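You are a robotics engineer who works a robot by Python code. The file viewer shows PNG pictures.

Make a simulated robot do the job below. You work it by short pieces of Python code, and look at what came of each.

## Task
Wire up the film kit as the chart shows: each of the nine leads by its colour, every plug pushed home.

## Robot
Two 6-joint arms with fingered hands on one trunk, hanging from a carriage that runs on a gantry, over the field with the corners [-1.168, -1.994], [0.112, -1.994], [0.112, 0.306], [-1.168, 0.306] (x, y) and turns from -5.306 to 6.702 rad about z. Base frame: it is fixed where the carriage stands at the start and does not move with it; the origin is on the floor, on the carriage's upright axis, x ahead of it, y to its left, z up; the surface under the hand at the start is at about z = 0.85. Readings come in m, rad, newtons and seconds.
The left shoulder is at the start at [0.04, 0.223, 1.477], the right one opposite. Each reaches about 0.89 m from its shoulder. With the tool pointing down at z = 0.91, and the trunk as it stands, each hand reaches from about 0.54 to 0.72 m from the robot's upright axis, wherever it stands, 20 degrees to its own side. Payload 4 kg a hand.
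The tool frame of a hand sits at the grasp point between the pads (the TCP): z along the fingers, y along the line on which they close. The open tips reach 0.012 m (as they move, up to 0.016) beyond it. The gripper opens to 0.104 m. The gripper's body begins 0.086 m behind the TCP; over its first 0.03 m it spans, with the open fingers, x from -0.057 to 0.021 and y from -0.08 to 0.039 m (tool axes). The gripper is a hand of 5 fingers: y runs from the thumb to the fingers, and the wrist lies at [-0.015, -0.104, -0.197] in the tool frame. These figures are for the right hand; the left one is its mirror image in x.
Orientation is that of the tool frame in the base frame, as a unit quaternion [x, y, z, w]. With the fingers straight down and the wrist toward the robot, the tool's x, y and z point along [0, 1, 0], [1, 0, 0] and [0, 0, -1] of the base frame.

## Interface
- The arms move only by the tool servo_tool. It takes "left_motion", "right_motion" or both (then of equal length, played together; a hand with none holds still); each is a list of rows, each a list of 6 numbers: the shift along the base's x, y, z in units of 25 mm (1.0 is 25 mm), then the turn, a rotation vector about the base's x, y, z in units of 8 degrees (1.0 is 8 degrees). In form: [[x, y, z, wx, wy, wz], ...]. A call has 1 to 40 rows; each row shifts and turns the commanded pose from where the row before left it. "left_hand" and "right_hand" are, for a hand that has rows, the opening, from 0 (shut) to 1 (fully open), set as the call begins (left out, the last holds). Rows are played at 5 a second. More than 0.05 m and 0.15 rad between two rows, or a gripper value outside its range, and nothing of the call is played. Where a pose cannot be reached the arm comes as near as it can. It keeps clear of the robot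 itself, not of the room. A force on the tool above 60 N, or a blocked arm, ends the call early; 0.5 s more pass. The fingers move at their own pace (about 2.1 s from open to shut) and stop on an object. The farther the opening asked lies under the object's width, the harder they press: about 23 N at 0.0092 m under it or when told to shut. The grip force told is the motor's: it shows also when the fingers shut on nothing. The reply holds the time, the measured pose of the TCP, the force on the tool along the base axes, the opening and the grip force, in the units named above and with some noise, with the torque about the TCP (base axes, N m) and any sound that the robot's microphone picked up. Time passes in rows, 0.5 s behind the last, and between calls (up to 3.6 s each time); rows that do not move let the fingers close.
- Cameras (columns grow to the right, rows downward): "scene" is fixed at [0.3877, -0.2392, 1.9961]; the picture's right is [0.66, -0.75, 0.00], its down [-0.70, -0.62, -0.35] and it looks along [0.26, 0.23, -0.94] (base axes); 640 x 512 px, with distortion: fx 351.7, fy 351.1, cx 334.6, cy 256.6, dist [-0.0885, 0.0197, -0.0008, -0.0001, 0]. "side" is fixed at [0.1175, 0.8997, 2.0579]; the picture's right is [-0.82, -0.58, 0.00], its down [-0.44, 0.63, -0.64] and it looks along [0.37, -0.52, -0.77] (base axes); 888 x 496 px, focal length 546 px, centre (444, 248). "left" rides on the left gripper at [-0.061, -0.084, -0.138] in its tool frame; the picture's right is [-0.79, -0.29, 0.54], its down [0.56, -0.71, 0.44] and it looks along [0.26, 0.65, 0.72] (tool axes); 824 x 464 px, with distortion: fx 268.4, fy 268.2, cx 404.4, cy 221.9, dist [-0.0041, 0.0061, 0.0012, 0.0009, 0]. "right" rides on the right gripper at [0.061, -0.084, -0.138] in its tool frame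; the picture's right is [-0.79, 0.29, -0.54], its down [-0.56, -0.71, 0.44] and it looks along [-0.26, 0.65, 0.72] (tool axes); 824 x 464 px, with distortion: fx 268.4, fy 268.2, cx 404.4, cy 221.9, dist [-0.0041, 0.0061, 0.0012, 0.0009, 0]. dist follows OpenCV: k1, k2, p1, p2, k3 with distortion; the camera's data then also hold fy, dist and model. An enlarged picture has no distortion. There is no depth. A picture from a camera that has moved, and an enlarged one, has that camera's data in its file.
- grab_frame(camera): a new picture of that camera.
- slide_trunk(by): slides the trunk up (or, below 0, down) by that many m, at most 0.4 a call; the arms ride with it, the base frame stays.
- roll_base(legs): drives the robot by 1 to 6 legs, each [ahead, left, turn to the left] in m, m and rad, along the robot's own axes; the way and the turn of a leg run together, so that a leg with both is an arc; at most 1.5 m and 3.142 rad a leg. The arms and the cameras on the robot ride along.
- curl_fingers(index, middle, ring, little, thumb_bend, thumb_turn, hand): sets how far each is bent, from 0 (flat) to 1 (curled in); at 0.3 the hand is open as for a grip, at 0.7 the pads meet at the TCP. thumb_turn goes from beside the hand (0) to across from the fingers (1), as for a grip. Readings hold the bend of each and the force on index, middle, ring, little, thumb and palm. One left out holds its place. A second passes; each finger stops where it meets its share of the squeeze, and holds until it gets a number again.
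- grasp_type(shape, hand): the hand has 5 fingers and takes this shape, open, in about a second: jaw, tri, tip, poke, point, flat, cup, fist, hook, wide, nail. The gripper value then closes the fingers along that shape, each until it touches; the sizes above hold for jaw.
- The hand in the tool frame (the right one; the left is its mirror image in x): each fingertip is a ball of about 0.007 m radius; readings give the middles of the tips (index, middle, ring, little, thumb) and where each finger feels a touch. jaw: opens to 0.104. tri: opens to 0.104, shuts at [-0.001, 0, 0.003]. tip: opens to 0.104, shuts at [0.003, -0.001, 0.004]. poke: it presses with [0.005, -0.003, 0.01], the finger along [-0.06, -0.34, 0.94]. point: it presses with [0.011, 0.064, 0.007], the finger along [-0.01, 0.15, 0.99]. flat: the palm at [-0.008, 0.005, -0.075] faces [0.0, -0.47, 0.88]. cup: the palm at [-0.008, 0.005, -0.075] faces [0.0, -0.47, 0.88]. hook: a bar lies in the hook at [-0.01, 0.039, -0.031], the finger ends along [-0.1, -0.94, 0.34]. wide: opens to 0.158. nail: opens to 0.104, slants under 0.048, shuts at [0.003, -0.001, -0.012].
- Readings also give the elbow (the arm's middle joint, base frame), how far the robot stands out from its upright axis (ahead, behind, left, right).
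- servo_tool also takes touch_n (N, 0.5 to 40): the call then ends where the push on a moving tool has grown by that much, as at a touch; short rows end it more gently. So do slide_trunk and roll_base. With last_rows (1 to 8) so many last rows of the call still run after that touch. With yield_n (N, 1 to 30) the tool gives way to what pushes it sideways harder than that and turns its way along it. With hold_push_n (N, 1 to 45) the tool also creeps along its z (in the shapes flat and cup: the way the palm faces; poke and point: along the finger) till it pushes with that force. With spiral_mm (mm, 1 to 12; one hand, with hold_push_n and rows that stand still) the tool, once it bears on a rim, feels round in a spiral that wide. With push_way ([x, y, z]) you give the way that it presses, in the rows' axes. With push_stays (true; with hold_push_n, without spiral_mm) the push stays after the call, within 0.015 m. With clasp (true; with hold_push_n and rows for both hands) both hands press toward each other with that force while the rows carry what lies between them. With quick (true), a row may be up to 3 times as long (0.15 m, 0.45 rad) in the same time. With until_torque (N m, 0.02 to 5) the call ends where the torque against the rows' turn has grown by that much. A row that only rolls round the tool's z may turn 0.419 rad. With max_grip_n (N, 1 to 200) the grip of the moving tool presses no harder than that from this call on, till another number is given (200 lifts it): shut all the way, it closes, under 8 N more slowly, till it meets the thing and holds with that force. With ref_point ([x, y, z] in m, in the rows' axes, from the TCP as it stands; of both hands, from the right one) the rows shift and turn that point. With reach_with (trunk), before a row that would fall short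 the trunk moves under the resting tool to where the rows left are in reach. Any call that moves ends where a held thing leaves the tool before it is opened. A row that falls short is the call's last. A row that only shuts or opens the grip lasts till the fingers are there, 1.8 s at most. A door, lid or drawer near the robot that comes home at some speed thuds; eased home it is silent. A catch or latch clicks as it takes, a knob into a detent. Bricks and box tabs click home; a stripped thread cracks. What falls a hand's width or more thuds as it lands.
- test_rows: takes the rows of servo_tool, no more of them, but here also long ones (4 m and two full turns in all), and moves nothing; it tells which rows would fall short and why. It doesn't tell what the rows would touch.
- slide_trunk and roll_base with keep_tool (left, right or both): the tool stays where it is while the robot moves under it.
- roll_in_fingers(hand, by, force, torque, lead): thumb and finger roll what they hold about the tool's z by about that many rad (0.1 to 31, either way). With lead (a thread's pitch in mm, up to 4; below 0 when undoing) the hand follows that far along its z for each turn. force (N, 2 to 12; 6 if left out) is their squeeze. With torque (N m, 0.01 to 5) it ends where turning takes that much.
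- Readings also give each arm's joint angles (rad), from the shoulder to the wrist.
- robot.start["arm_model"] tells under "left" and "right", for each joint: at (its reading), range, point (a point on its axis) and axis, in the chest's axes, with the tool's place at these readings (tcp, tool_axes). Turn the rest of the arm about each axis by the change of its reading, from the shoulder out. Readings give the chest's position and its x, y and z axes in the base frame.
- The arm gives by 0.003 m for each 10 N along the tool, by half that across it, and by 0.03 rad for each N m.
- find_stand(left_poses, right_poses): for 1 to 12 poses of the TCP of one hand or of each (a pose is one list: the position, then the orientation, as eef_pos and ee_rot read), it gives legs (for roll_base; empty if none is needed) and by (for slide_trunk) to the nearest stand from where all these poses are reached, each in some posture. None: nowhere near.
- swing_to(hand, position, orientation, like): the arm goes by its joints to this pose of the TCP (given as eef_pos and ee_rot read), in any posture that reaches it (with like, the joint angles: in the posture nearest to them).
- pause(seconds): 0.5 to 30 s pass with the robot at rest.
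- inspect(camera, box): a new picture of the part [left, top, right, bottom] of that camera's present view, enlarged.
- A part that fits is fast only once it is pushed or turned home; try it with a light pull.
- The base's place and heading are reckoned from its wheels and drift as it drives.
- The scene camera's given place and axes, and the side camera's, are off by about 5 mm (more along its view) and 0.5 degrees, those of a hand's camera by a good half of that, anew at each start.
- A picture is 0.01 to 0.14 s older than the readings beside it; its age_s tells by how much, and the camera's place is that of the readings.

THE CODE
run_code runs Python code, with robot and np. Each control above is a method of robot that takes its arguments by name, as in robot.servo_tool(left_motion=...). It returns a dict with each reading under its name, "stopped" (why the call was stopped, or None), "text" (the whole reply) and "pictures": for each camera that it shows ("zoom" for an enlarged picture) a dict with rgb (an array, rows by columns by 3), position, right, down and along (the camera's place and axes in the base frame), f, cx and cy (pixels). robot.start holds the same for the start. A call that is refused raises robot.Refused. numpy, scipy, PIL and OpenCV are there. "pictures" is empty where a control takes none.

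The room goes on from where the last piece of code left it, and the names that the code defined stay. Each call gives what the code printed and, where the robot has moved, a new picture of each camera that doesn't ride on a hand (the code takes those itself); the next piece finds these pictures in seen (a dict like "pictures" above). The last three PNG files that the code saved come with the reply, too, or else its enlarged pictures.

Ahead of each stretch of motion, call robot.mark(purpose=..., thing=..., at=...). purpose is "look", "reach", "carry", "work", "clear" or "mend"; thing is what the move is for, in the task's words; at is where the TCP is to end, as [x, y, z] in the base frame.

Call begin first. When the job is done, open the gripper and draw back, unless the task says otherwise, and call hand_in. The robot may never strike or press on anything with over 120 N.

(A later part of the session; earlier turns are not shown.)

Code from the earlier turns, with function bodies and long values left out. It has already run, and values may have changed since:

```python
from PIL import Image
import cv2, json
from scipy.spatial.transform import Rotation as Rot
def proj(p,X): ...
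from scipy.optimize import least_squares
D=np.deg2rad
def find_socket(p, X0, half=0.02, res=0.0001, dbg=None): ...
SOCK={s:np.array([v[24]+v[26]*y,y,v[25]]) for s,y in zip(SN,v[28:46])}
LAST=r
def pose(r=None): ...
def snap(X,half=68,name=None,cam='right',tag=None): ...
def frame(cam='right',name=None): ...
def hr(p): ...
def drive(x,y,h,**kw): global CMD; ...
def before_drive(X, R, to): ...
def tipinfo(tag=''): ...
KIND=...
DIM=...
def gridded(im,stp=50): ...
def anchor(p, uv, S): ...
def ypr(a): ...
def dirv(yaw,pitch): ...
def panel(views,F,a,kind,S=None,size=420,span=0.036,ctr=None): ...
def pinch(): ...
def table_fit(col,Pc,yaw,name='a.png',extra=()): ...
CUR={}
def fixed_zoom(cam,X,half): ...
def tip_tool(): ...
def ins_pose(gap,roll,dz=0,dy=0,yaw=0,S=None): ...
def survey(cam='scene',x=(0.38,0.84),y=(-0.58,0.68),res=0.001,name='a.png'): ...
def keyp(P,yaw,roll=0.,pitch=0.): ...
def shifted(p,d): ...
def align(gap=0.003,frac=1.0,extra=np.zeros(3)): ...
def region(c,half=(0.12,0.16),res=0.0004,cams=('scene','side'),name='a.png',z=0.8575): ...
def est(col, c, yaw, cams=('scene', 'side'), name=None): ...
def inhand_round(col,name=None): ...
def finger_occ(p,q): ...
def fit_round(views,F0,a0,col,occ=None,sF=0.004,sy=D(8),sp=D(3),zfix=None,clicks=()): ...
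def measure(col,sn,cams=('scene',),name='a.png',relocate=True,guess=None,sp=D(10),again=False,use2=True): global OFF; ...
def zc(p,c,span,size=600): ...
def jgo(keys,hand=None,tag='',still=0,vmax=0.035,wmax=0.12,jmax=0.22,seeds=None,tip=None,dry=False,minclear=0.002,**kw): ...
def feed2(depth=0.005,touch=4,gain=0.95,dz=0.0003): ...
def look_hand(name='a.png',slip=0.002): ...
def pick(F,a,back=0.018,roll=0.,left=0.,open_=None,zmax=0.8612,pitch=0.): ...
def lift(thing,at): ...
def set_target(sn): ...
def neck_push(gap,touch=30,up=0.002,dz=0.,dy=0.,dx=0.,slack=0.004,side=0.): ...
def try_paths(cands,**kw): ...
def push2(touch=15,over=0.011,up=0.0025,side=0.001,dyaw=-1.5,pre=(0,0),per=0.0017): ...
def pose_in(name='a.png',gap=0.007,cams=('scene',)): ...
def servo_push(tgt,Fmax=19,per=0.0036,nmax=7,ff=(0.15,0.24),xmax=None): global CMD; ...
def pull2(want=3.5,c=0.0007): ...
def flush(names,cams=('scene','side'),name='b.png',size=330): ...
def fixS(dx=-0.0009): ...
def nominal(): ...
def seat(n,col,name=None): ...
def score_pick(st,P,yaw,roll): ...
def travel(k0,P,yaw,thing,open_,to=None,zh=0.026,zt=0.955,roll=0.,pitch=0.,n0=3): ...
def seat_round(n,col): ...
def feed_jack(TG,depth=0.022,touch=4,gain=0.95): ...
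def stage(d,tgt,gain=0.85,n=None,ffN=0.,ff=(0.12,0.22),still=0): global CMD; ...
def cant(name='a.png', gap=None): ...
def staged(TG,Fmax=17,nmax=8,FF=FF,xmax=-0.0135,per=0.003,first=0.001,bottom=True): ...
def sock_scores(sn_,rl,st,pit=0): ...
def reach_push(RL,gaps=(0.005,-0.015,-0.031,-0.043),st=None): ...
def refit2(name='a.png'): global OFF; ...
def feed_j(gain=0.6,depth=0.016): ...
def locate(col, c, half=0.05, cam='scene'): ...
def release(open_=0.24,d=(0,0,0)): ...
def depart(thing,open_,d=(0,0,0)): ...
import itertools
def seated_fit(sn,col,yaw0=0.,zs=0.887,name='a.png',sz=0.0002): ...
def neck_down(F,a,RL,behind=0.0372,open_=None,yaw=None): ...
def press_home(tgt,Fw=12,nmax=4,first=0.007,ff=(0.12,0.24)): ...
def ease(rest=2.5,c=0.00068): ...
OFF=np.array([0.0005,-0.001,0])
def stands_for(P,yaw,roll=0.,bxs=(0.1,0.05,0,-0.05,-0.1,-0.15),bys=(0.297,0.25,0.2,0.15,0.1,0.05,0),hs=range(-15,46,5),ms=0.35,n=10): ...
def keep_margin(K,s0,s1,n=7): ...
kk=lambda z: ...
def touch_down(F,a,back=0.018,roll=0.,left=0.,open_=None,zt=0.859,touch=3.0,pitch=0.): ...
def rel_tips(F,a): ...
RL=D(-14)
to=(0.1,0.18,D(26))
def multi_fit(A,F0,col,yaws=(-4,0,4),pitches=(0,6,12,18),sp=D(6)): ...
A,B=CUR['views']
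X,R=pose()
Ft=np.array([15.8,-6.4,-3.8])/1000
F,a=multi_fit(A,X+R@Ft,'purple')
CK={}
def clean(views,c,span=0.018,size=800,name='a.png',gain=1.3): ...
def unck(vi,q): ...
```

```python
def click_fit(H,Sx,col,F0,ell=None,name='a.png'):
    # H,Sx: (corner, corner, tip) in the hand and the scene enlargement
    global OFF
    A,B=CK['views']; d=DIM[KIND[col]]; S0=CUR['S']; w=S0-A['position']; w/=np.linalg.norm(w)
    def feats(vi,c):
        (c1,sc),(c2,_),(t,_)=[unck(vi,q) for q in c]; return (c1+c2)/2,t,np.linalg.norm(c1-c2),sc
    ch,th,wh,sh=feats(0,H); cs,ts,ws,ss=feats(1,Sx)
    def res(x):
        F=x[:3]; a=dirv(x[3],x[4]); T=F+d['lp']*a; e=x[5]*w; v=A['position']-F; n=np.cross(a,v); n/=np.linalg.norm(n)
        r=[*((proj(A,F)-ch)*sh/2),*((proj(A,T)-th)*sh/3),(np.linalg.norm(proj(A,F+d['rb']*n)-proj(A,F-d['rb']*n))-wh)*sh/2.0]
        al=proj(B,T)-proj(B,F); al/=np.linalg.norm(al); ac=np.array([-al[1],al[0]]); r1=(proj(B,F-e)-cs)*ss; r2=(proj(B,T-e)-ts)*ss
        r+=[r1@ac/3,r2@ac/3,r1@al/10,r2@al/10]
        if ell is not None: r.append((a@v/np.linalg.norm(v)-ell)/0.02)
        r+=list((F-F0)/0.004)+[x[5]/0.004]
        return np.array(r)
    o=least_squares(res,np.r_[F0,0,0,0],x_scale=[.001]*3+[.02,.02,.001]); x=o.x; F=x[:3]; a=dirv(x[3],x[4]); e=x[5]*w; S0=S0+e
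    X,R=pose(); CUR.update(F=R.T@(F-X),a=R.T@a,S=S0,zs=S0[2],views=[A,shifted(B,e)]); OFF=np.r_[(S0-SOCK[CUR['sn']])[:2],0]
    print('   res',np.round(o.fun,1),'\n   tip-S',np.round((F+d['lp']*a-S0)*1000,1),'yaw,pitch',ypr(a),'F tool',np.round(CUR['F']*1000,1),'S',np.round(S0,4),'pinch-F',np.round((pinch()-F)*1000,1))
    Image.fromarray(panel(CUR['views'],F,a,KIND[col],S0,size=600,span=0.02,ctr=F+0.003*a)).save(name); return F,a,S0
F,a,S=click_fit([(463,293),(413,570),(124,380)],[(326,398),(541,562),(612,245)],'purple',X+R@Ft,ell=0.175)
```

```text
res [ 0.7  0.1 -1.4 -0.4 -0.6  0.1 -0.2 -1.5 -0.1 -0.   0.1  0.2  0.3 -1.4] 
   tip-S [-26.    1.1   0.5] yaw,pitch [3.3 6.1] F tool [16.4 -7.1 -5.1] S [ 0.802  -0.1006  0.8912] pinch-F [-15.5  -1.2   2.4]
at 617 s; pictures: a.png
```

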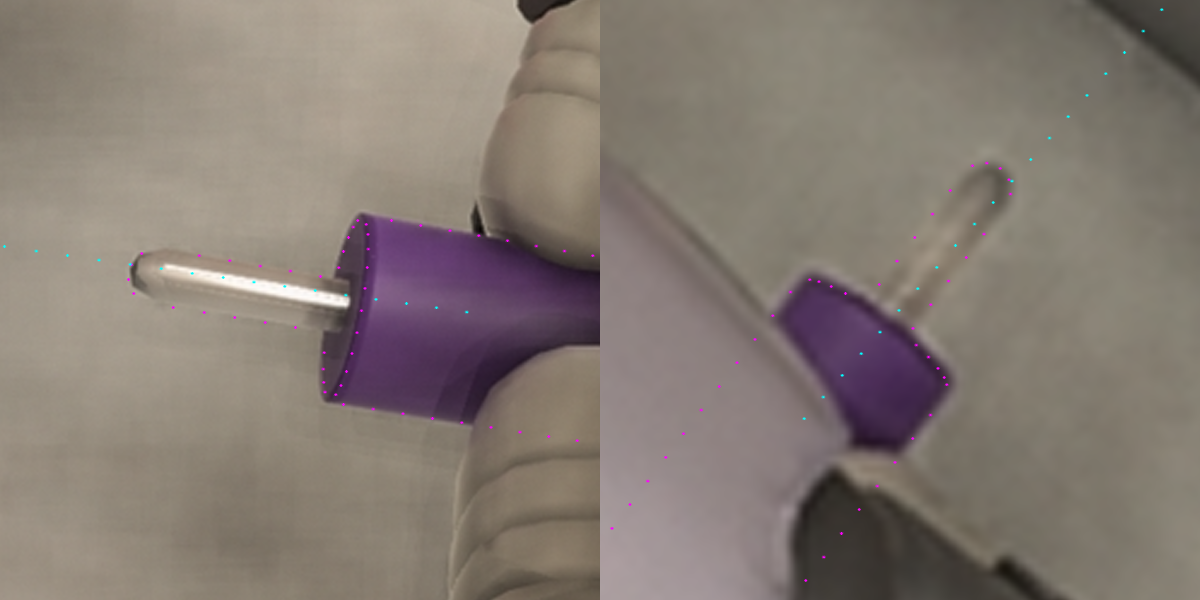

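```python
def show_S(name='a.png',span=0.012):
    S=CUR['S']; ims=[]
    for p in CUR['views']:
        im=np.ascontiguousarray(np.clip(zc(p,S,span,600)*1.3,0,255).astype(np.uint8)); cv2.drawMarker(im,(300,300),(0,255,255),cv2.MARKER_CROSS,14,1); ims.append(im)
    Image.fromarray(np.hstack(ims)).save(name)
show_S(); print(np.round(CUR['views'][0]['position']-CUR['S'],3))
```

```text
[-0.031  0.101  0.122]
at 617 s; pictures: a.png
```

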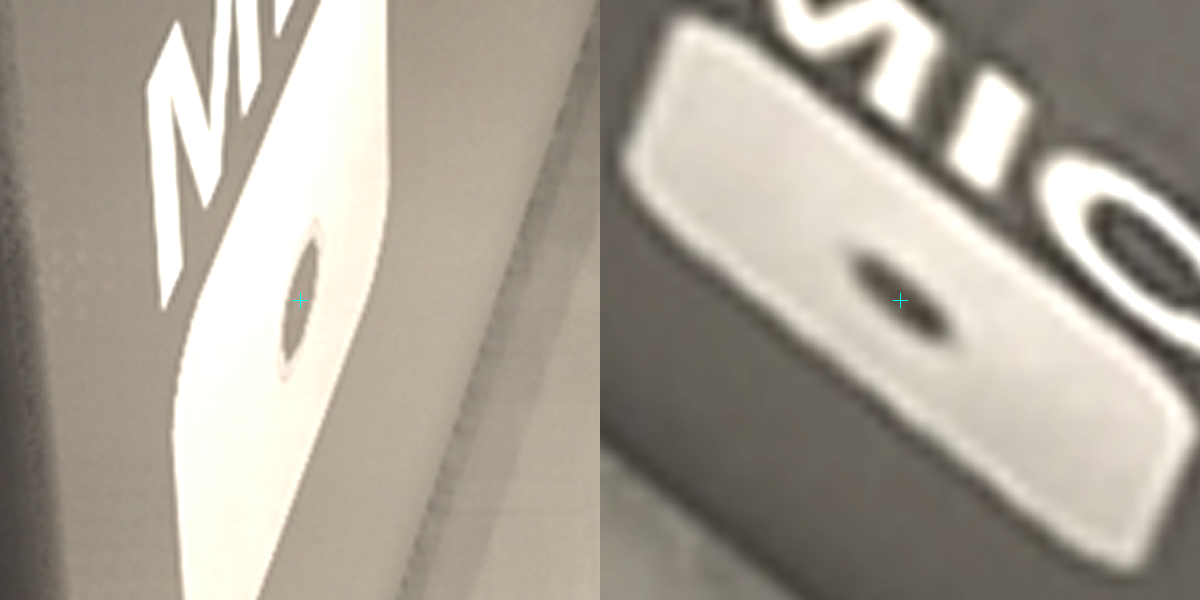

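```python
align(0.004)
def views_now(half=80):
    S=CUR['S']; B0=CUR['views'][1]; frame(); A=hr(snap(S-[0.016,0,0],half,tag='mouth')); B1=fixed_zoom('scene',SOCK[CUR['sn']]-[0.006,0,0],54)
    f=find_socket(B1,SOCK[CUR['sn']],res=0.0002)
    B1=anchor(B1,proj(B1,SOCK[CUR['sn']]) if f is None or np.abs(f[1]-SOCK[CUR['sn']]).max()>0.001 else f[0],S); return [A,B1]
V=views_now(); X,R=pose()
Image.fromarray(panel(V,X+R@CUR['F'],R@CUR['a'],'mini',CUR['S'],size=750,span=0.018,ctr=CUR['S']-[0.011,0,0])).save('a.png')
```

```text
align t 618.9   X [ 0.7689 -0.1071  0.8818] F [-0.4, -0.3, -0.6] T [-0.02, -0.02, -0.03] w 0.0056 ff 10.6 10.0 0.1
    err mm [-0.4 -1.3 -0.4] deg [ 0.  -0.1 -0.1]
    tip-S by reading [-2.9 -2.1 -1. ]
at 619 s; pictures: scene, side, a.png
```

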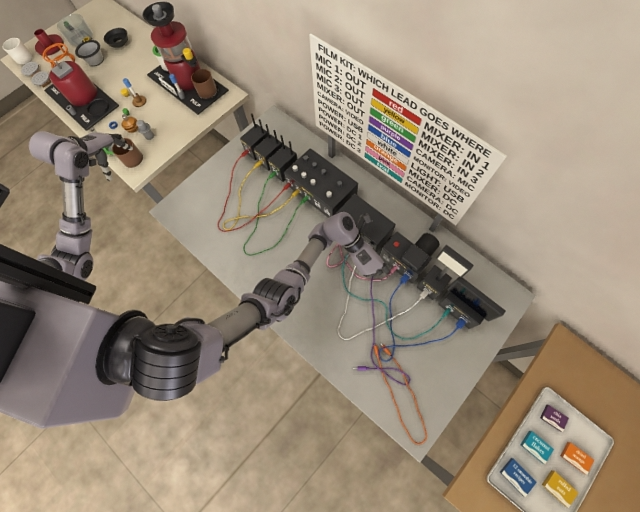

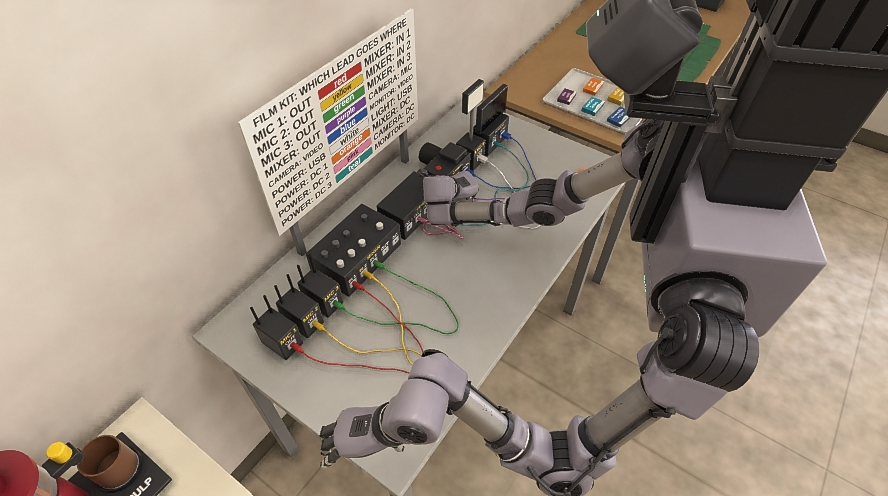

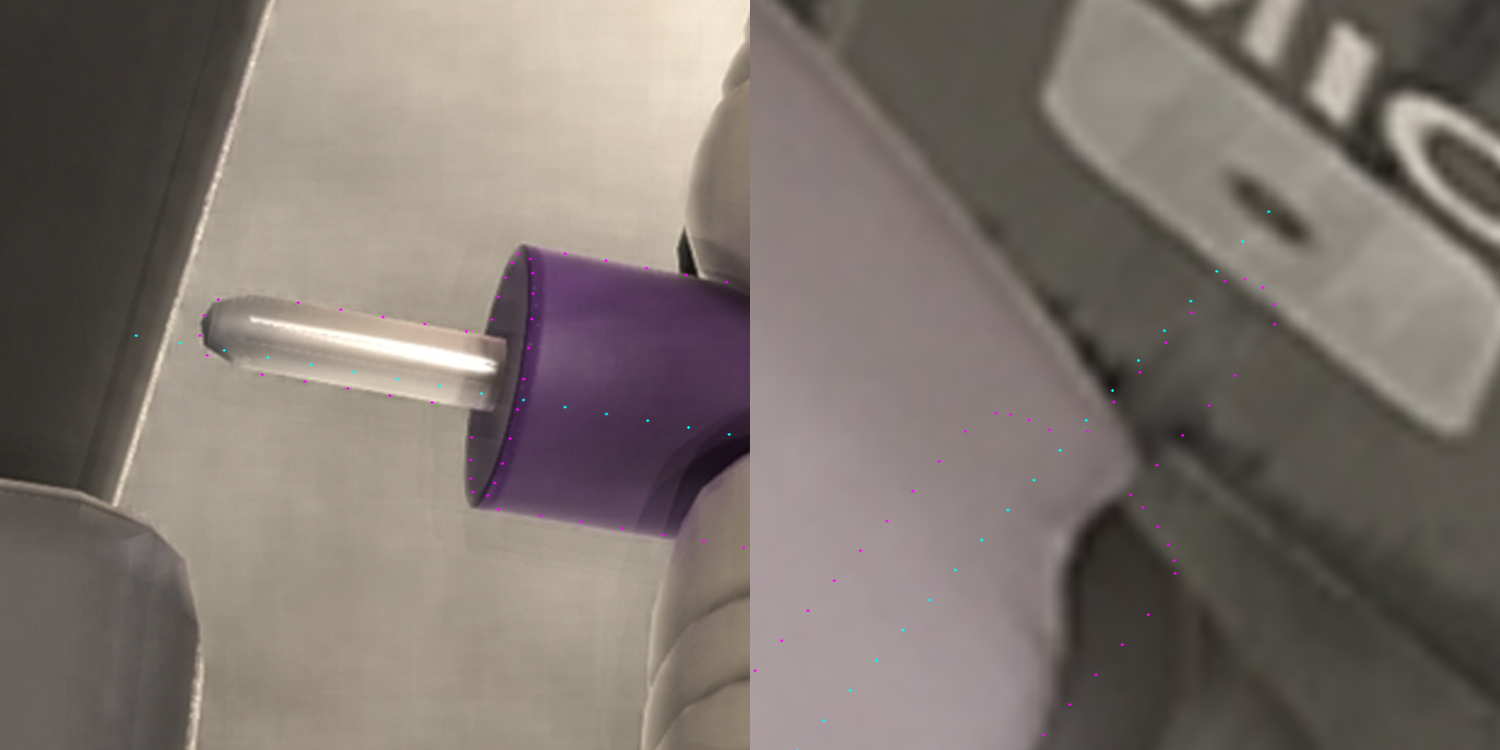

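```python
Bs=[views_now()[1] for i in range(4)]
im=np.mean([zc(b,CUR['S']-[0.009,0,0],0.016,750).astype(np.float32) for b in Bs],0)
im=np.clip((im-55)*4,0,255).astype(np.uint8)
C=fixed_zoom('side',SOCK['CMIC']-[0.009,0,0],74)
Image.fromarray(np.hstack([im,np.clip(zc(C,SOCK['CMIC']-[0.009,0,0],0.03,750)*1.3,0,255).astype(np.uint8)])).save('a.png')
```

```text
at 619 s; pictures: a.png
```

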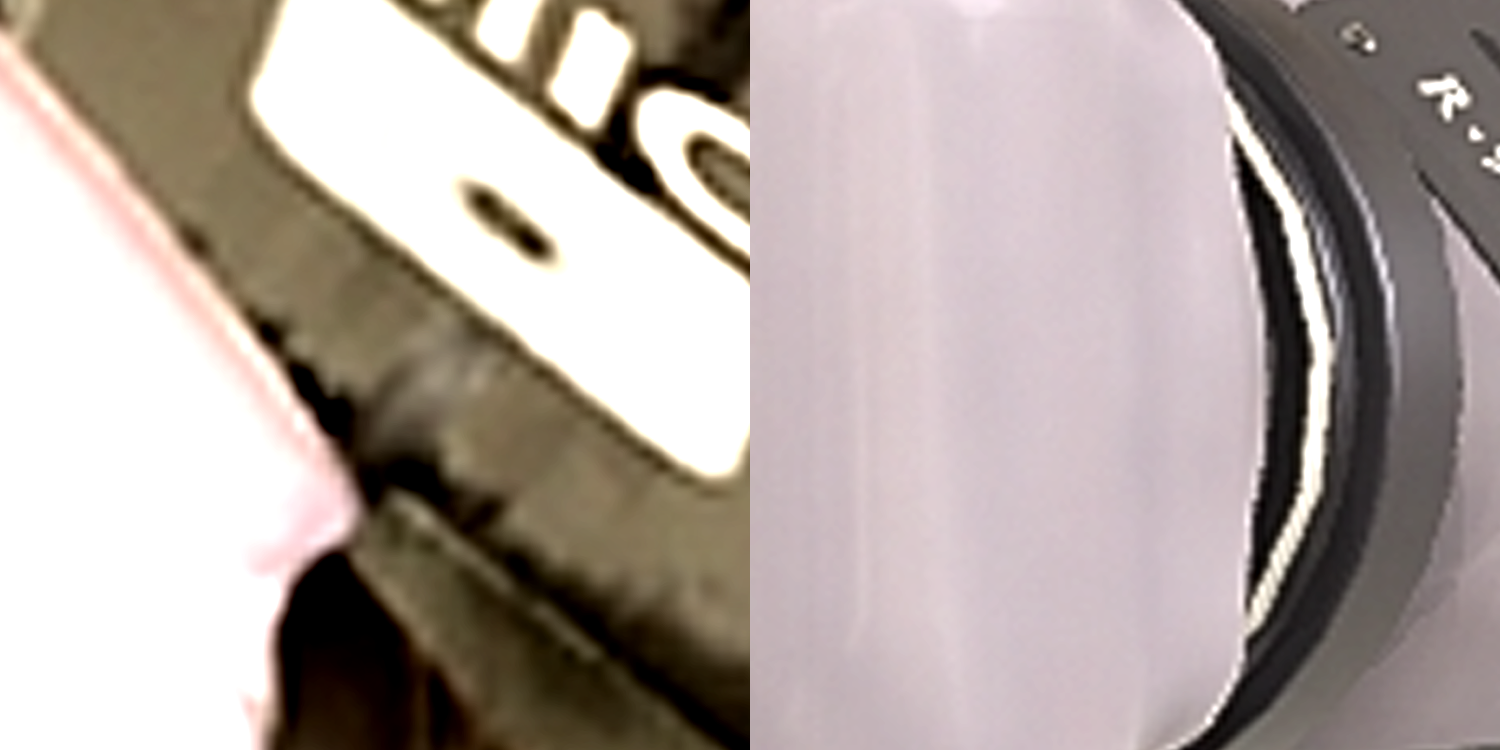

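```python
robot.mark(purpose='work',thing='purple lead',at=[float(x) for x in np.round(pose()[0]+[0.017,0,0],3)])
TG=nominal(); print(TG)
e=feed2(depth=0.007,touch=3,dz=0.0)
V=views_now(); X,R=pose()
Image.fromarray(panel(V,X+R@CUR['F'],R@CUR['a'],'mini',CUR['S'],size=750,span=0.018,ctr=CUR['S']-[0.009,0,0])).save('a.png')
```

```text
[-0.2511513   3.85600244]
feed t 621.6 STOP stopped in row 10 (right hand): the force on the tool changed by as mu X [ 0.7778 -0.1048  0.8843] F [0.1, -1.8, -0.9] T [-0.02, 0.03, -0.01] w 0.004 ff 20.2 19.8 0.0
    tip-S by reading [6.  0.2 1.5]
at 622 s; pictures: scene, side, a.png
```

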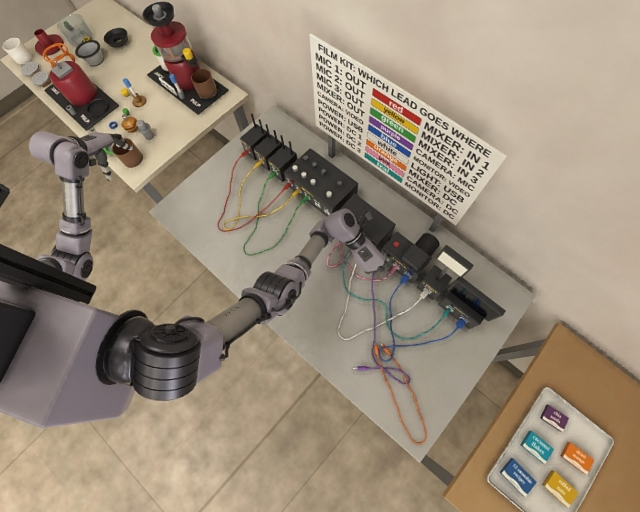

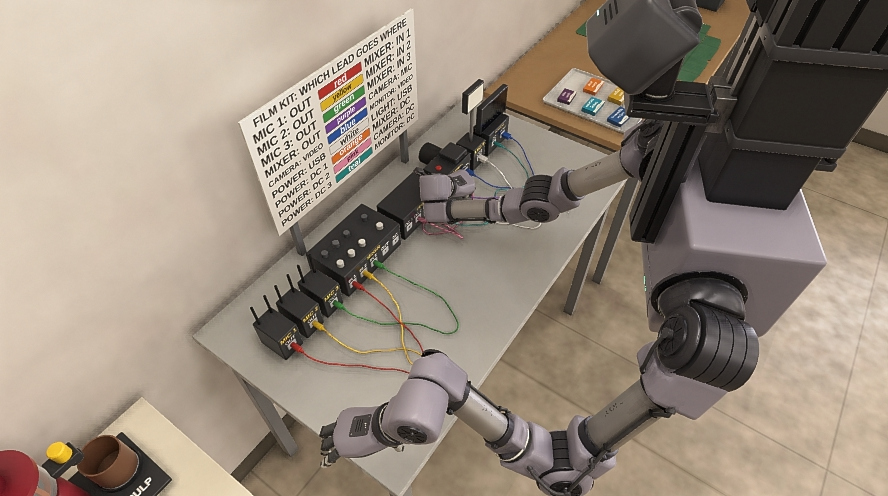

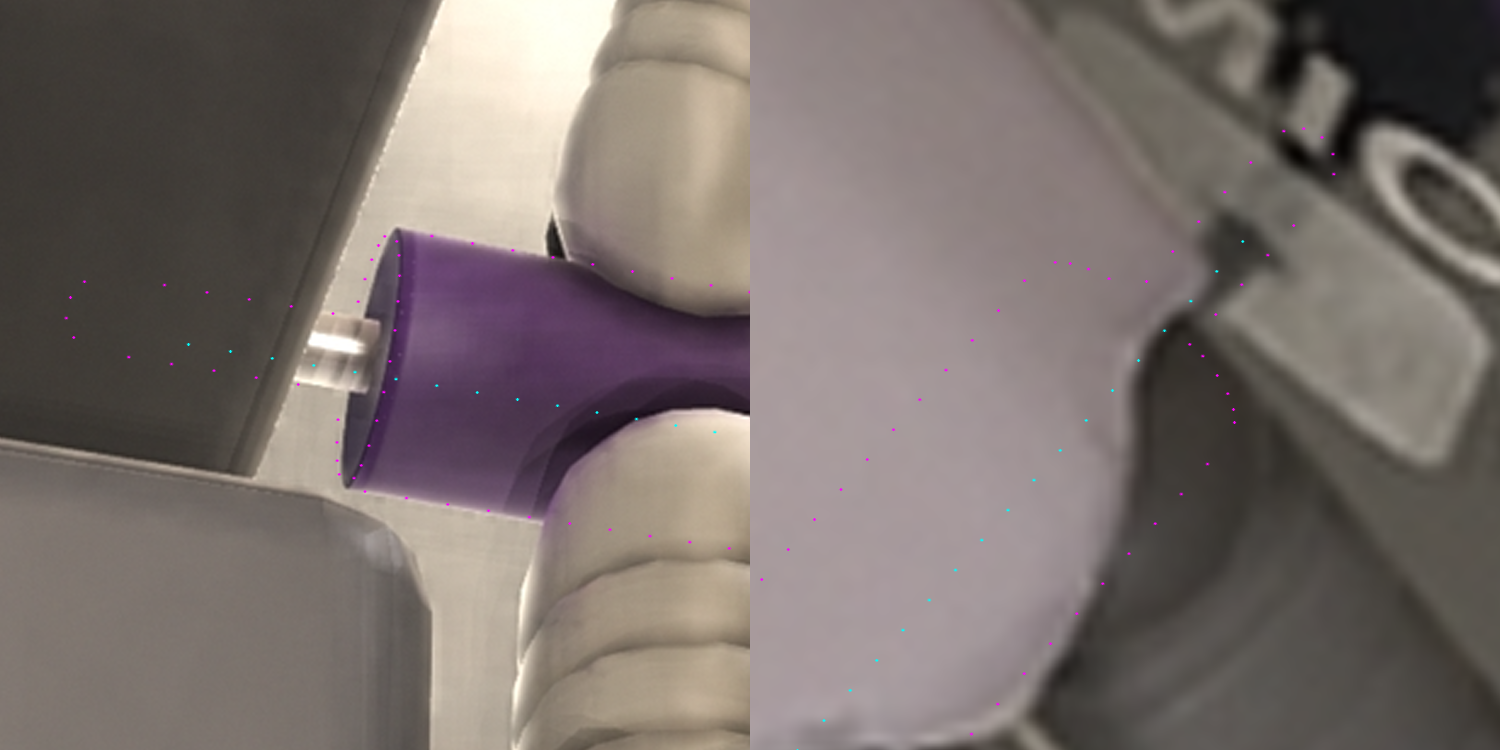

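```python
print(np.round((pinch()-CUR['S'])*1000,1))
ok=staged(TG+[-0.4,0.2],FF=(0.12,0.26),first=0.003,xmax=-0.0135,nmax=7,Fmax=15); print(ok,LAST.get('right_touch'))
```

```text
[-23.9   0.1   5.7]
    t 622.5 F [-3.2, 0.0, -0.2] pinch-S [-22.4  -0.    3.8]  
    t 623.1 F [-6.1, -0.6, 0.0] pinch-S [-21.    0.8   2.8]  
    t 624.0 F [-6.1, -1.5, 0.0] pinch-S [-20.1   0.1   5. ]  
    t 624.8 F [-10.0, -0.4, -0.1] pinch-S [-18.5  -1.    3.5]  
    t 625.4 F [-10.1, -0.3, -2.4] pinch-S [-16.   -0.7   3.5]  
    t 626.0 F [-14.6, -0.5, -2.4] pinch-S [-13.9  -0.8   4.3] snap 
True [[0.0035, 0.0041, -0.0099], None, None, None, [0.0004, -0.0072, -0.0078]]
at 626 s; pictures: scene, side
```

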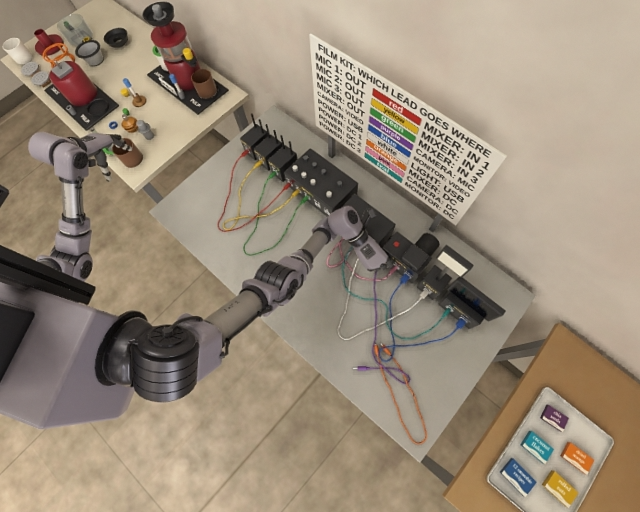

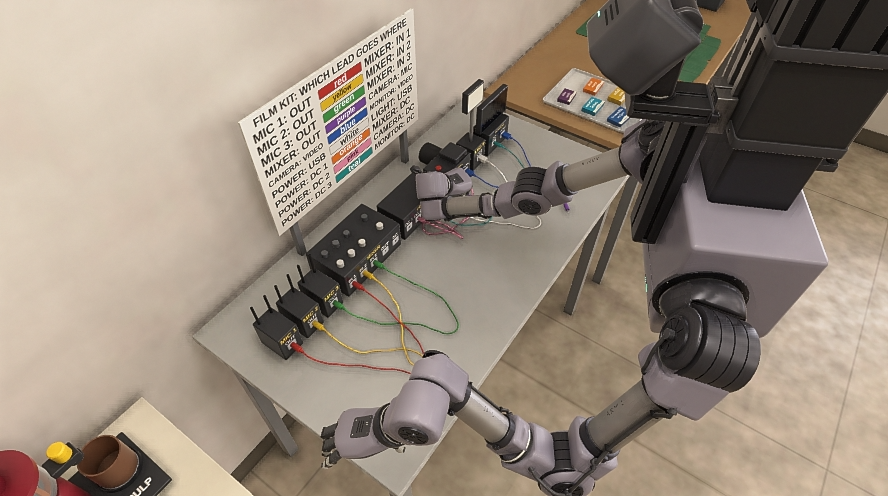

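```python
pull2(2.2,c=0.00068); print(np.round((pinch()-CUR['S'])*1000,1))
T=region((0.52,-0.32),half=(0.12,0.14),res=0.0003,name='a.png',cams=('scene',))
T=survey('scene',x=(0.38,0.84),y=(-0.58,0.3),res=0.0007,name='b.png')
```

```text
pull t 627.2   X [ 0.7875 -0.1052  0.8837] F [3.7, 1.0, -1.7] T [0.0, 0.06, 0.04] w 0.0022 ff 19.8 23.5 0.1
    moved [-1.5  0.9  0.7] mean F [3.84, 1.07, -3.55]
[-14.2   0.7   4.5]
at 627 s; pictures: scene, side, a.png, b.png
```

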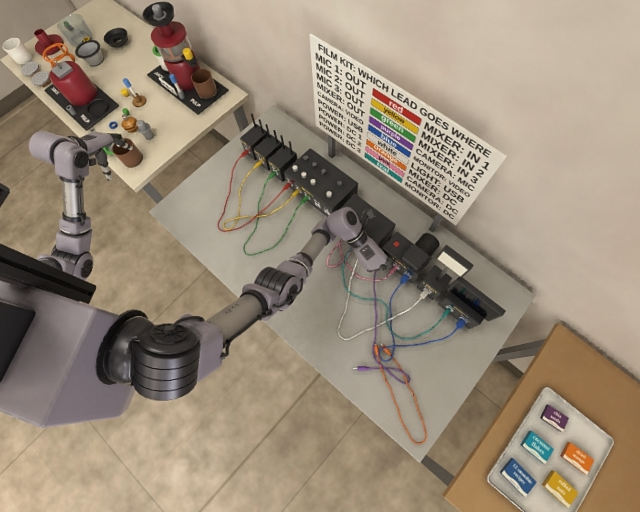

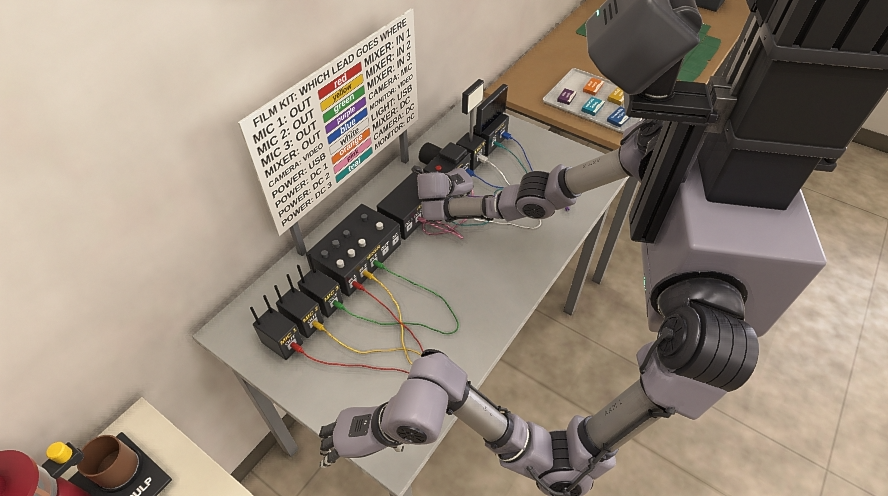

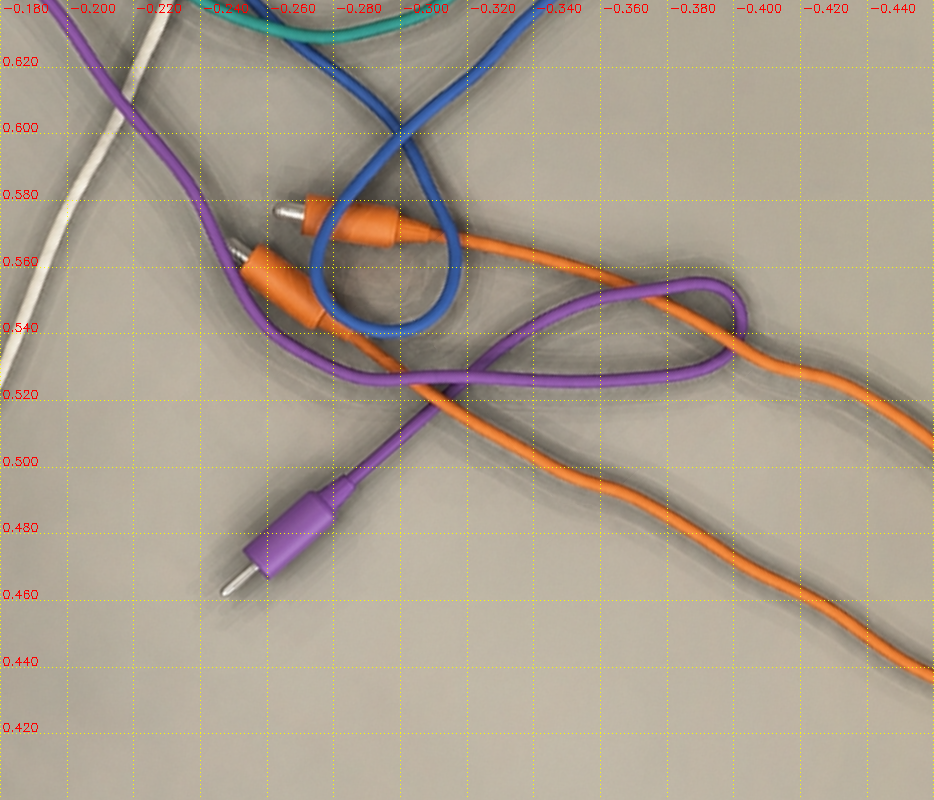

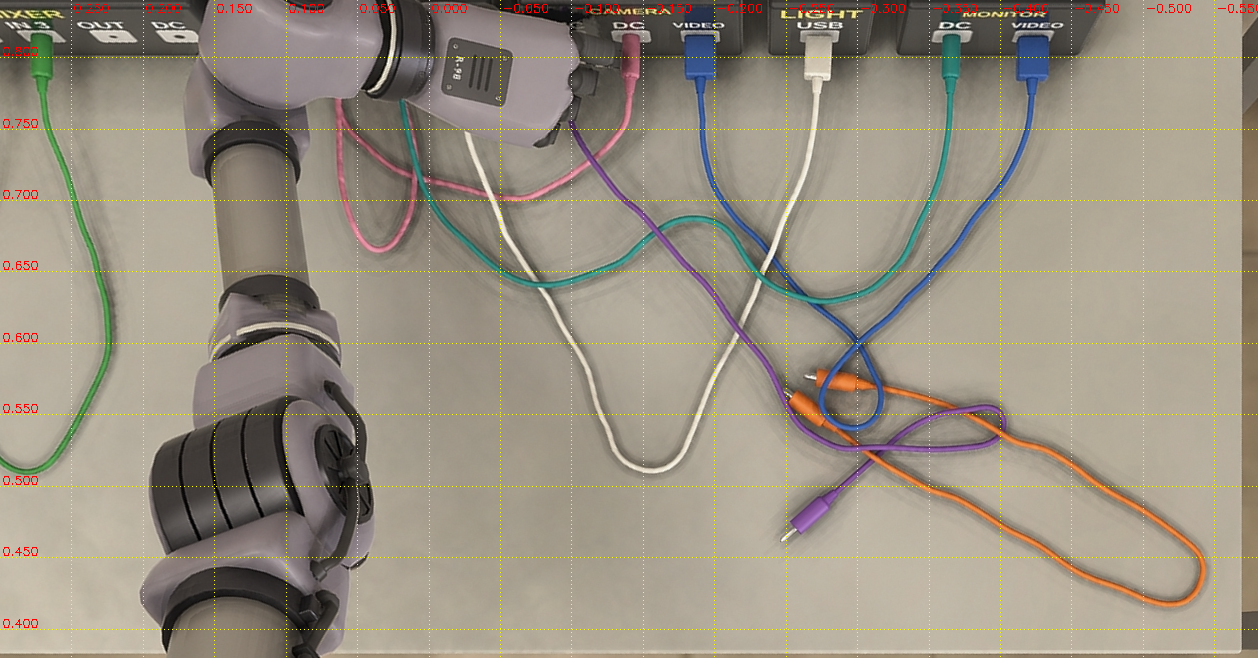

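```python
print(locate('purple',(0.48,-0.268)))
c1,y1=est('purple',(0.481,-0.268),D(133),cams=('scene',),name='a.png')
res=[]
for bx,by,h in itertools.product((0.1,0.05,0.0),(0.297,0.25,0.2,0.15,0.1),range(-35,6,5)):
    res.append((round(float(score_pick((bx,by,D(h),1.41),c1,y1,0)),2),bx,by,h))
print(sorted(res,reverse=True)[:30])
print([(st,sock_scores('MOUT',15,(st[0],st[1],D(st[2]),1.41))[0]) for st in ((0.1,0.297,30),(0.1,0.297,35),(0.1,0.297,40),(0.1,0.297,45),(0.05,0.297,45),(0.1,0.25,45),(0.05,0.297,50))])
```

```text
[(array([ 0.4805, -0.2678]), 131.1, 1989)]
  est purple scene [ 0.48   -0.2672] 131.3 [(97, 97)]
[(0.74, 0.1, 0.1, -5), (0.73, 0.05, 0.1, 0), (0.72, 0.0, 0.15, 0), (0.71, 0.0, 0.1, 0), (0.68, 0.1, 0.15, -5), (0.68, 0.0, 0.1, 5), (0.67, 0.05, 0.15, -5), (0.66, 0.05, 0.2, -5), (0.66, 0.05, 0.1, -5), (0.64, 0.05, 0.15, 0), (0.63, 0.1, 0.15, -10), (0.63, 0.0, 0.15, -5), (0.63, 0.0, 0.1, -5), (0.62, 0.1, 0.2, -10), (0.62, 0.1, 0.1, 0), (0.6, 0.1, 0.2, -5), (0.6, 0.1, 0.1, -10), (0.6, 0.0, 0.15, 5), (0.58, 0.1, 0.25, -10), (0.58, 0.05, 0.2, 0), (0.58, 0.05, 0.2, -10), (0.58, 0.05, 0.15, -10), (0.57, 0.1, 0.25, -5), (0.57, 0.05, 0.1, 5), (0.57, 0.05, 0.1, -10), (0.55, 0.0, 0.2, 5), (0.55, 0.0, 0.1, -10), (0.53, 0.1, 0.2, -15), (0.53, 0.1, 0.15, -15), (0.52, 0.05, 0.15, -15)]
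[((0.1, 0.297, 30), 0.31), ((0.1, 0.297, 35), 0.3), ((0.1, 0.297, 40), 0.26), ((0.1, 0.297, 45), 0.24), ((0.05, 0.297, 45), 0.31), ((0.1, 0.25, 45), 0.22), ((0.05, 0.297, 50), 0.22)]
at 627 s; pictures: a.png
```

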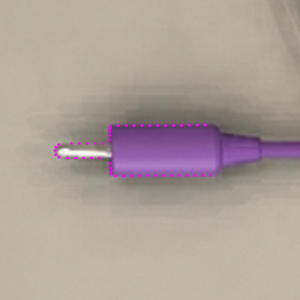

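```python
for o in stands_for(c1,y1,bxs=(0.1,0.05,0),bys=(0.25,0.2,0.15,0.1),hs=range(-10,16,5),ms=0.35): print(o)
```

```text
(0.0, 0.4, (0.05, 0.25, 5), [0.69, -0.15])
(0.002, 0.4, (0, 0.2, 10), [0.69, -0.14])
(0.012, 0.41, (0.1, 0.25, 0), [0.67, -0.12])
(0.015, 0.49, (0.05, 0.25, 0), [0.71, -0.1])
(0.021, 0.42, (0.05, 0.2, 5), [0.67, -0.1])
(0.024, 0.55, (0, 0.2, 5), [0.71, -0.09])
(0.028, 0.44, (0, 0.15, 10), [0.68, -0.09])
(0.044, 0.57, (0.1, 0.25, -5), [0.69, -0.07])
(0.051, 0.44, (0.1, 0.2, 0), [0.65, -0.08])
(0.062, 0.58, (0.05, 0.2, 0), [0.69, -0.05])
at 627 s; pictures: none, as the robot has not moved
```

```python
k0=depart('purple lead',0.15); CMD=pose()
travel(k0,c1-0.004*dirv(y1,0)[:2],y1,'purple lead',0.235,to=(0.05,0.23,D(2)))
seat_round('CMIC','purple'); seat_round('CDC','pink'); flush(['CMIC','CDC','PUSB'],size=360)
F,a=table_fit('purple',c1+OFF[:2],y1)
```

```text
open t 629.6   X [ 0.7876 -0.1052  0.8835] F [-0.7, 0.2, -0.3] T [-0.02, 0.0, 0.01] w 0.0154 ff 0.0 0.2 0.0
Traceback (most recent call last):
  File "code274", line 3, in <module>
    travel(k0,c1-0.004*dirv(y1,0)[:2],y1,'purple lead',0.235,to=(0.05,0.23,D(2)))
              ~~^~~~~~~~~~~~~~~~~~~~~
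ValueError: operands could not be broadcast together with shapes (3,) (2,)
at 630 s; pictures: scene, side
```

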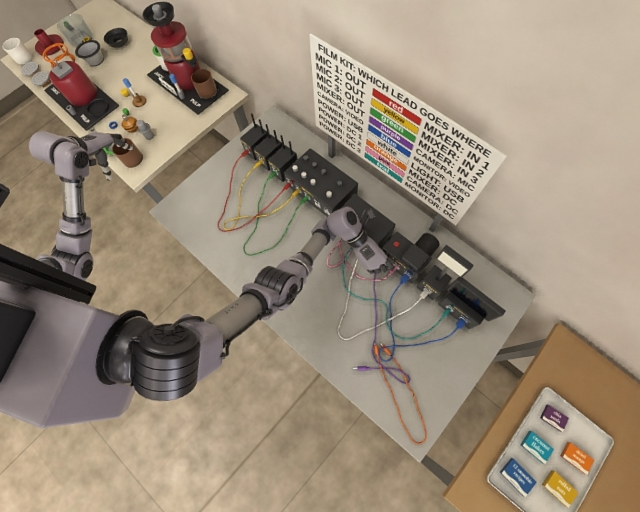

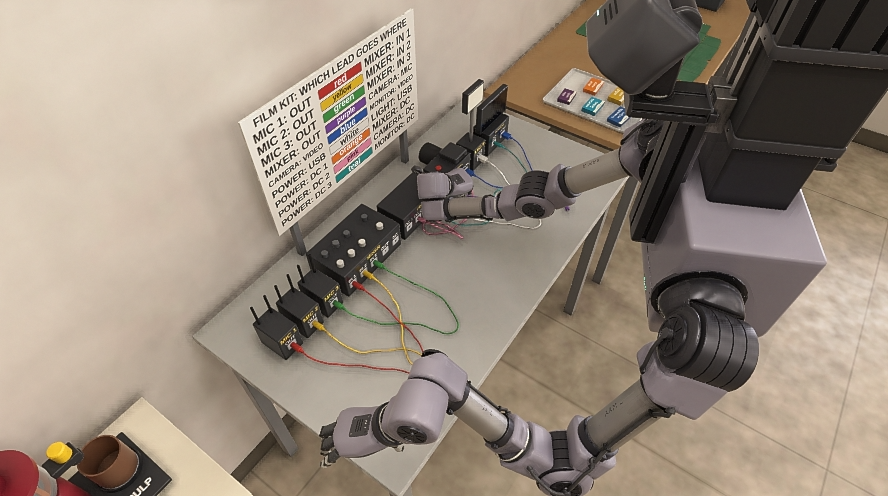

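```python
c1=c1[:2]; Pg=c1-0.004*dirv(y1,0)[:2]; to=(0.05,0.23,D(2))
for yb in (131,110,90,70,50):
    kb=before_drive(*keyp([Pg[0]+0.02,Pg[1]+0.01,0.945],D(yb),0),to)
    mid=(k0[0]*0.75+kb[0]*0.25); mid[2]=0.955; mid[0]=min(mid[0],0.73); Rm=Rot.from_rotvec(0.2*Rot.from_matrix(kb[1]@k0[1].T).as_rotvec()).as_matrix()@k0[1]
    print(yb,np.round(kb[0],3)); jgo([k0,(mid,Rm),kb],dry=True,vmax=0.04,wmax=0.13)
```

```text
131 [ 0.712 -0.086  0.932]
  path {'n': 28, 'margin': 0.24, 'min_q6': 1.24, 'max_q2': 0.85, 'elbow_z': 1.082, 'end': [0.13, 0.85, 1.3, 1.46, -1.24, -0.61]} clear ((-0.003, 0, 2, 0), 0.054)
110 [ 0.713 -0.087  0.932]
  path {'n': 25, 'margin': 0.23, 'min_q6': 0.9, 'max_q2': 0.93, 'elbow_z': 1.083, 'end': [-0.09, 0.93, 1.52, 1.35, -0.9, -0.13]} clear ((-0.003, 0, 2, 0), 0.055)
90 [ 0.713 -0.087  0.932]
  path {'n': 22, 'margin': 0.22, 'min_q6': 0.73, 'max_q2': 0.91, 'elbow_z': 1.083, 'end': [-0.24, 0.91, 1.67, 0.97, -0.73, 0.47]} clear ((-0.003, 0, 2, 0), 0.055)
70 [ 0.714 -0.088  0.932]
  path {'n': 19, 'margin': 0.22, 'min_q6': 0.78, 'max_q2': 0.82, 'elbow_z': 1.084, 'end': [-0.29, 0.82, 1.74, 0.51, -0.78, 1.04]} clear ((-0.004, 0, 2, 0), 0.055)
50 [ 0.713 -0.089  0.932]
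  path {'n': 16, 'margin': 0.21, 'min_q6': 0.98, 'max_q2': 0.68, 'elbow_z': 1.086, 'end': [-0.25, 0.68, 1.77, 0.18, -0.98, 1.42]} clear ((-0.004, 0, 2, 0), 0.054)
at 630 s; pictures: none, as the robot has not moved
```

```python
robot.mark(purpose='reach',thing='purple lead',at=[float(Pg[0]),float(Pg[1]),0.859])
X,R=pose(); ka=(X+[-0.008,0,0.009],R); k0=(X+[-0.017,0,0.036],R)
kb=before_drive(*keyp([Pg[0]+0.02,Pg[1]+0.01,0.945],D(75),0),to)
mid=(k0[0]*0.6+kb[0]*0.4); mid[2]=0.94; Rm=Rot.from_rotvec(0.25*Rot.from_matrix(kb[1]@k0[1].T).as_rotvec()).as_matrix()@k0[1]
jgo([ka,k0,(mid,Rm),kb],vmax=0.04,wmax=0.13,tag='travel',minclear=-0.005)
drive(*to)
kk=lambda z: keyp([Pg[0]+OFF[0],Pg[1]+OFF[1],z],y1,0)
jgo([kk(0.912),kk(0.885)],hand=0.235,still=1,tag='hover',vmax=0.03,wmax=0.13); tipinfo()
seat_round('CMIC','purple'); seat_round('CDC','pink'); flush(['CMIC','CDC','PUSB'],size=360)
F,a=table_fit('purple',c1+OFF[:2],y1)
```

```text
path {'n': 18, 'margin': 0.22, 'min_q6': 0.75, 'max_q2': 0.84, 'elbow_z': 1.088, 'end': [-0.28, 0.84, 1.73, 0.61, -0.75, 0.91]} clear ((-0.0, 0, 2, 0), 0.055)
travel t 633.8   X [ 0.7109 -0.0902  0.9312] F [-0.5, -0.3, -0.4] T [-0.02, 0.0, 0.02] w 0.0148 ff 0.1 0.0 0.1
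    err mm [-2.7 -2.  -0.7] deg [ 0.  -0.1  0.1]
leg [-0.036  0.062] -0.413 max x,y [0.096 0.23 ]
drive t 635.5   X [ 0.4958 -0.2691  0.9316] F [-0.1, 0.2, 0.6] T [0.0, 0.01, 0.0] w 0.0148 ff 0.0 0.1 0.1
   stand [0.0471, 0.2275, 0.024]
  path {'n': 12, 'margin': 0.74, 'min_q6': 0.75, 'max_q2': 0.89, 'elbow_z': 1.167, 'end': [0.19, 0.75, 1.1, 1.41, -1.23, -0.8]} clear ((0.245, 4, 3, 0), 0.037)
hover t 638.5   X [ 0.4836 -0.2663  0.8722] F [0.5, 0.5, 1.1] T [0.02, 0.01, -0.03] w 0.0218 ff 0.0 0.1 0.1
    err mm [-1.6  1.3  0.3] deg [ 0.1  0.  -0.1]
    tips z [0.8841 0.8846] [ 0.0085  0.0193 -0.0108] [ 0.0001 -0.0207 -0.0119] dist 0.0409 gf 0.1
CMIC purple front - face (mm), scene and side [-0.3, -0.2]
CDC pink front - face (mm), scene and side [-0.2, -0.0]
fit centre [ 0.4776 -0.2679  0.8546] yaw 131.4 [(89, 100)]
at 639 s; pictures: scene, side, b.png, a.png
```

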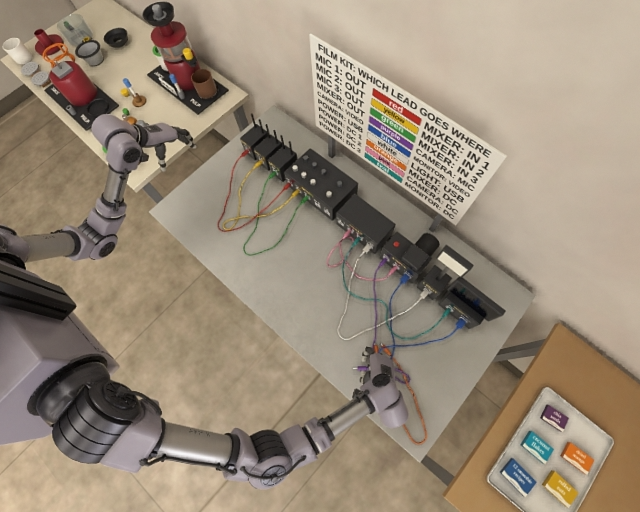

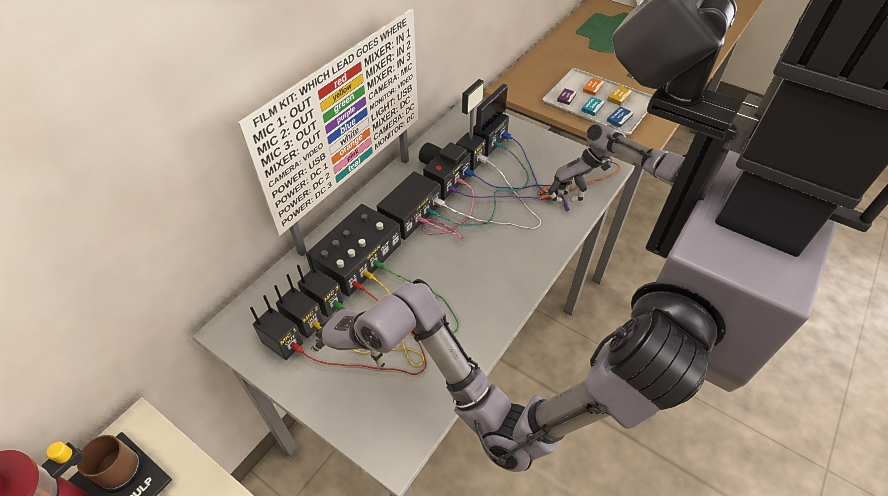

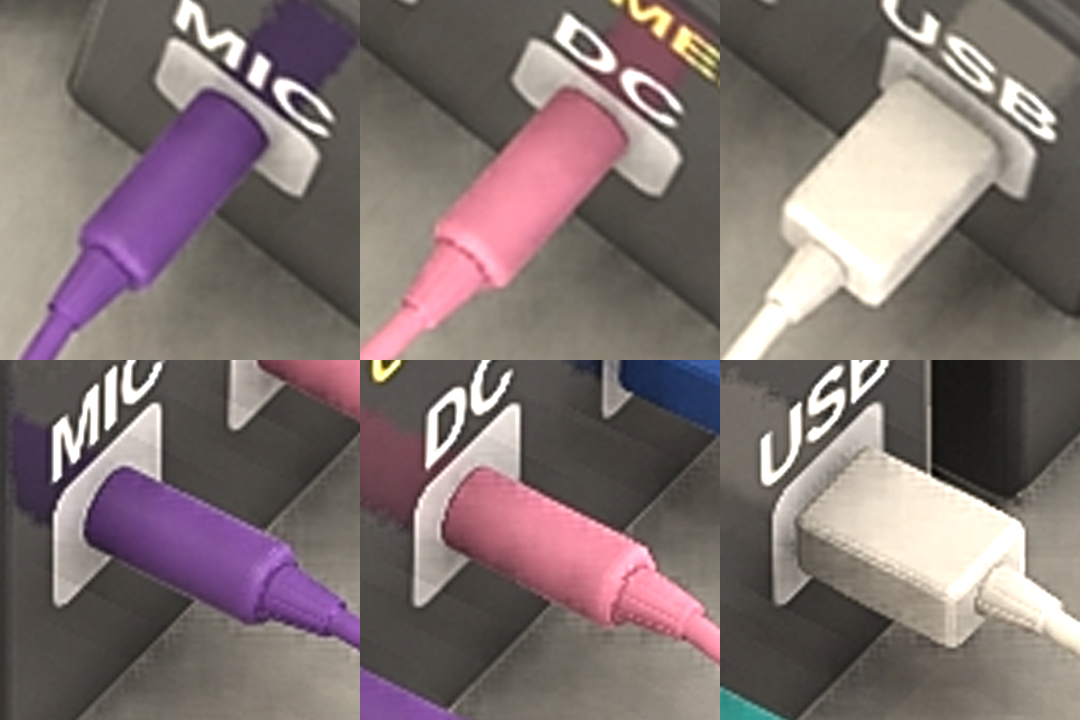

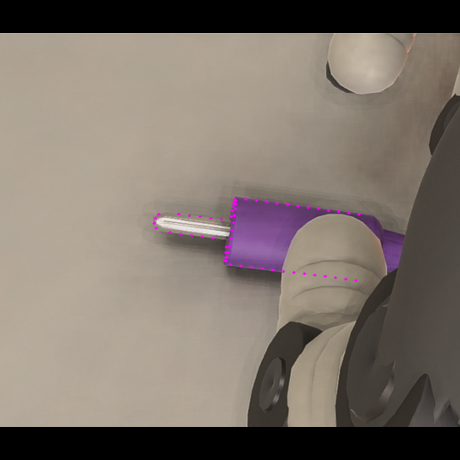

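```python
pick(F,a,0.018,0,0,zmax=0.8618)
lift('purple lead',SOCK['MOUT']-[0.018,0,0.015])
inhand_round('purple','a.png')
```

```text
touch t 641.7 STOP stopped in row 13 (right hand): the force on the tool changed by as mu X [ 0.4812 -0.2712  0.8457] F [-0.4, -0.5, 0.5] T [-0.01, 0.0, 0.01] w 0.0245 ff 0.5 0.0 0.1
    tips z [0.8583 0.8594] [ 0.0072  0.0177 -0.012 ] [ 0.0008 -0.021  -0.0129] dist 0.0392 gf 0.0
    [[0.002, 0.0148, -0.0046], None, None, None, None]
    index, thumb vs plug front [array([-21.1, -19.1,   3.7]), array([-17.1,  19.9,   4.8])]
close t 643.6   X [ 0.4818 -0.2703  0.8452] F [-1.5, 0.9, 3.2] T [-0.06, -0.03, -0.01] w 0.0074 ff 4.8 7.6 0.1
    tips z [0.8584 0.8604] [ 0.0078  0.0078 -0.0117] [ 0.0014 -0.0143 -0.0148] dist 0.0232 gf 5.1
lift t 644.6   X [ 0.4817 -0.2713  0.8687] F [0.6, -0.5, 0.5] T [0.04, -0.01, -0.04] w 0.0048 ff 9.5 9.4 0.1
    tips z [0.8814 0.8815] [ 0.0065  0.0072 -0.0116] [-0.0012 -0.013  -0.0132] dist 0.0217 gf 10.0
in hand [(71, 93)] [17.7 -9.7 -3.6] [ 0.869 -0.337  0.363] guess [17.4 -9.2 -3.7]
at 645 s; pictures: scene, side, a.png
```

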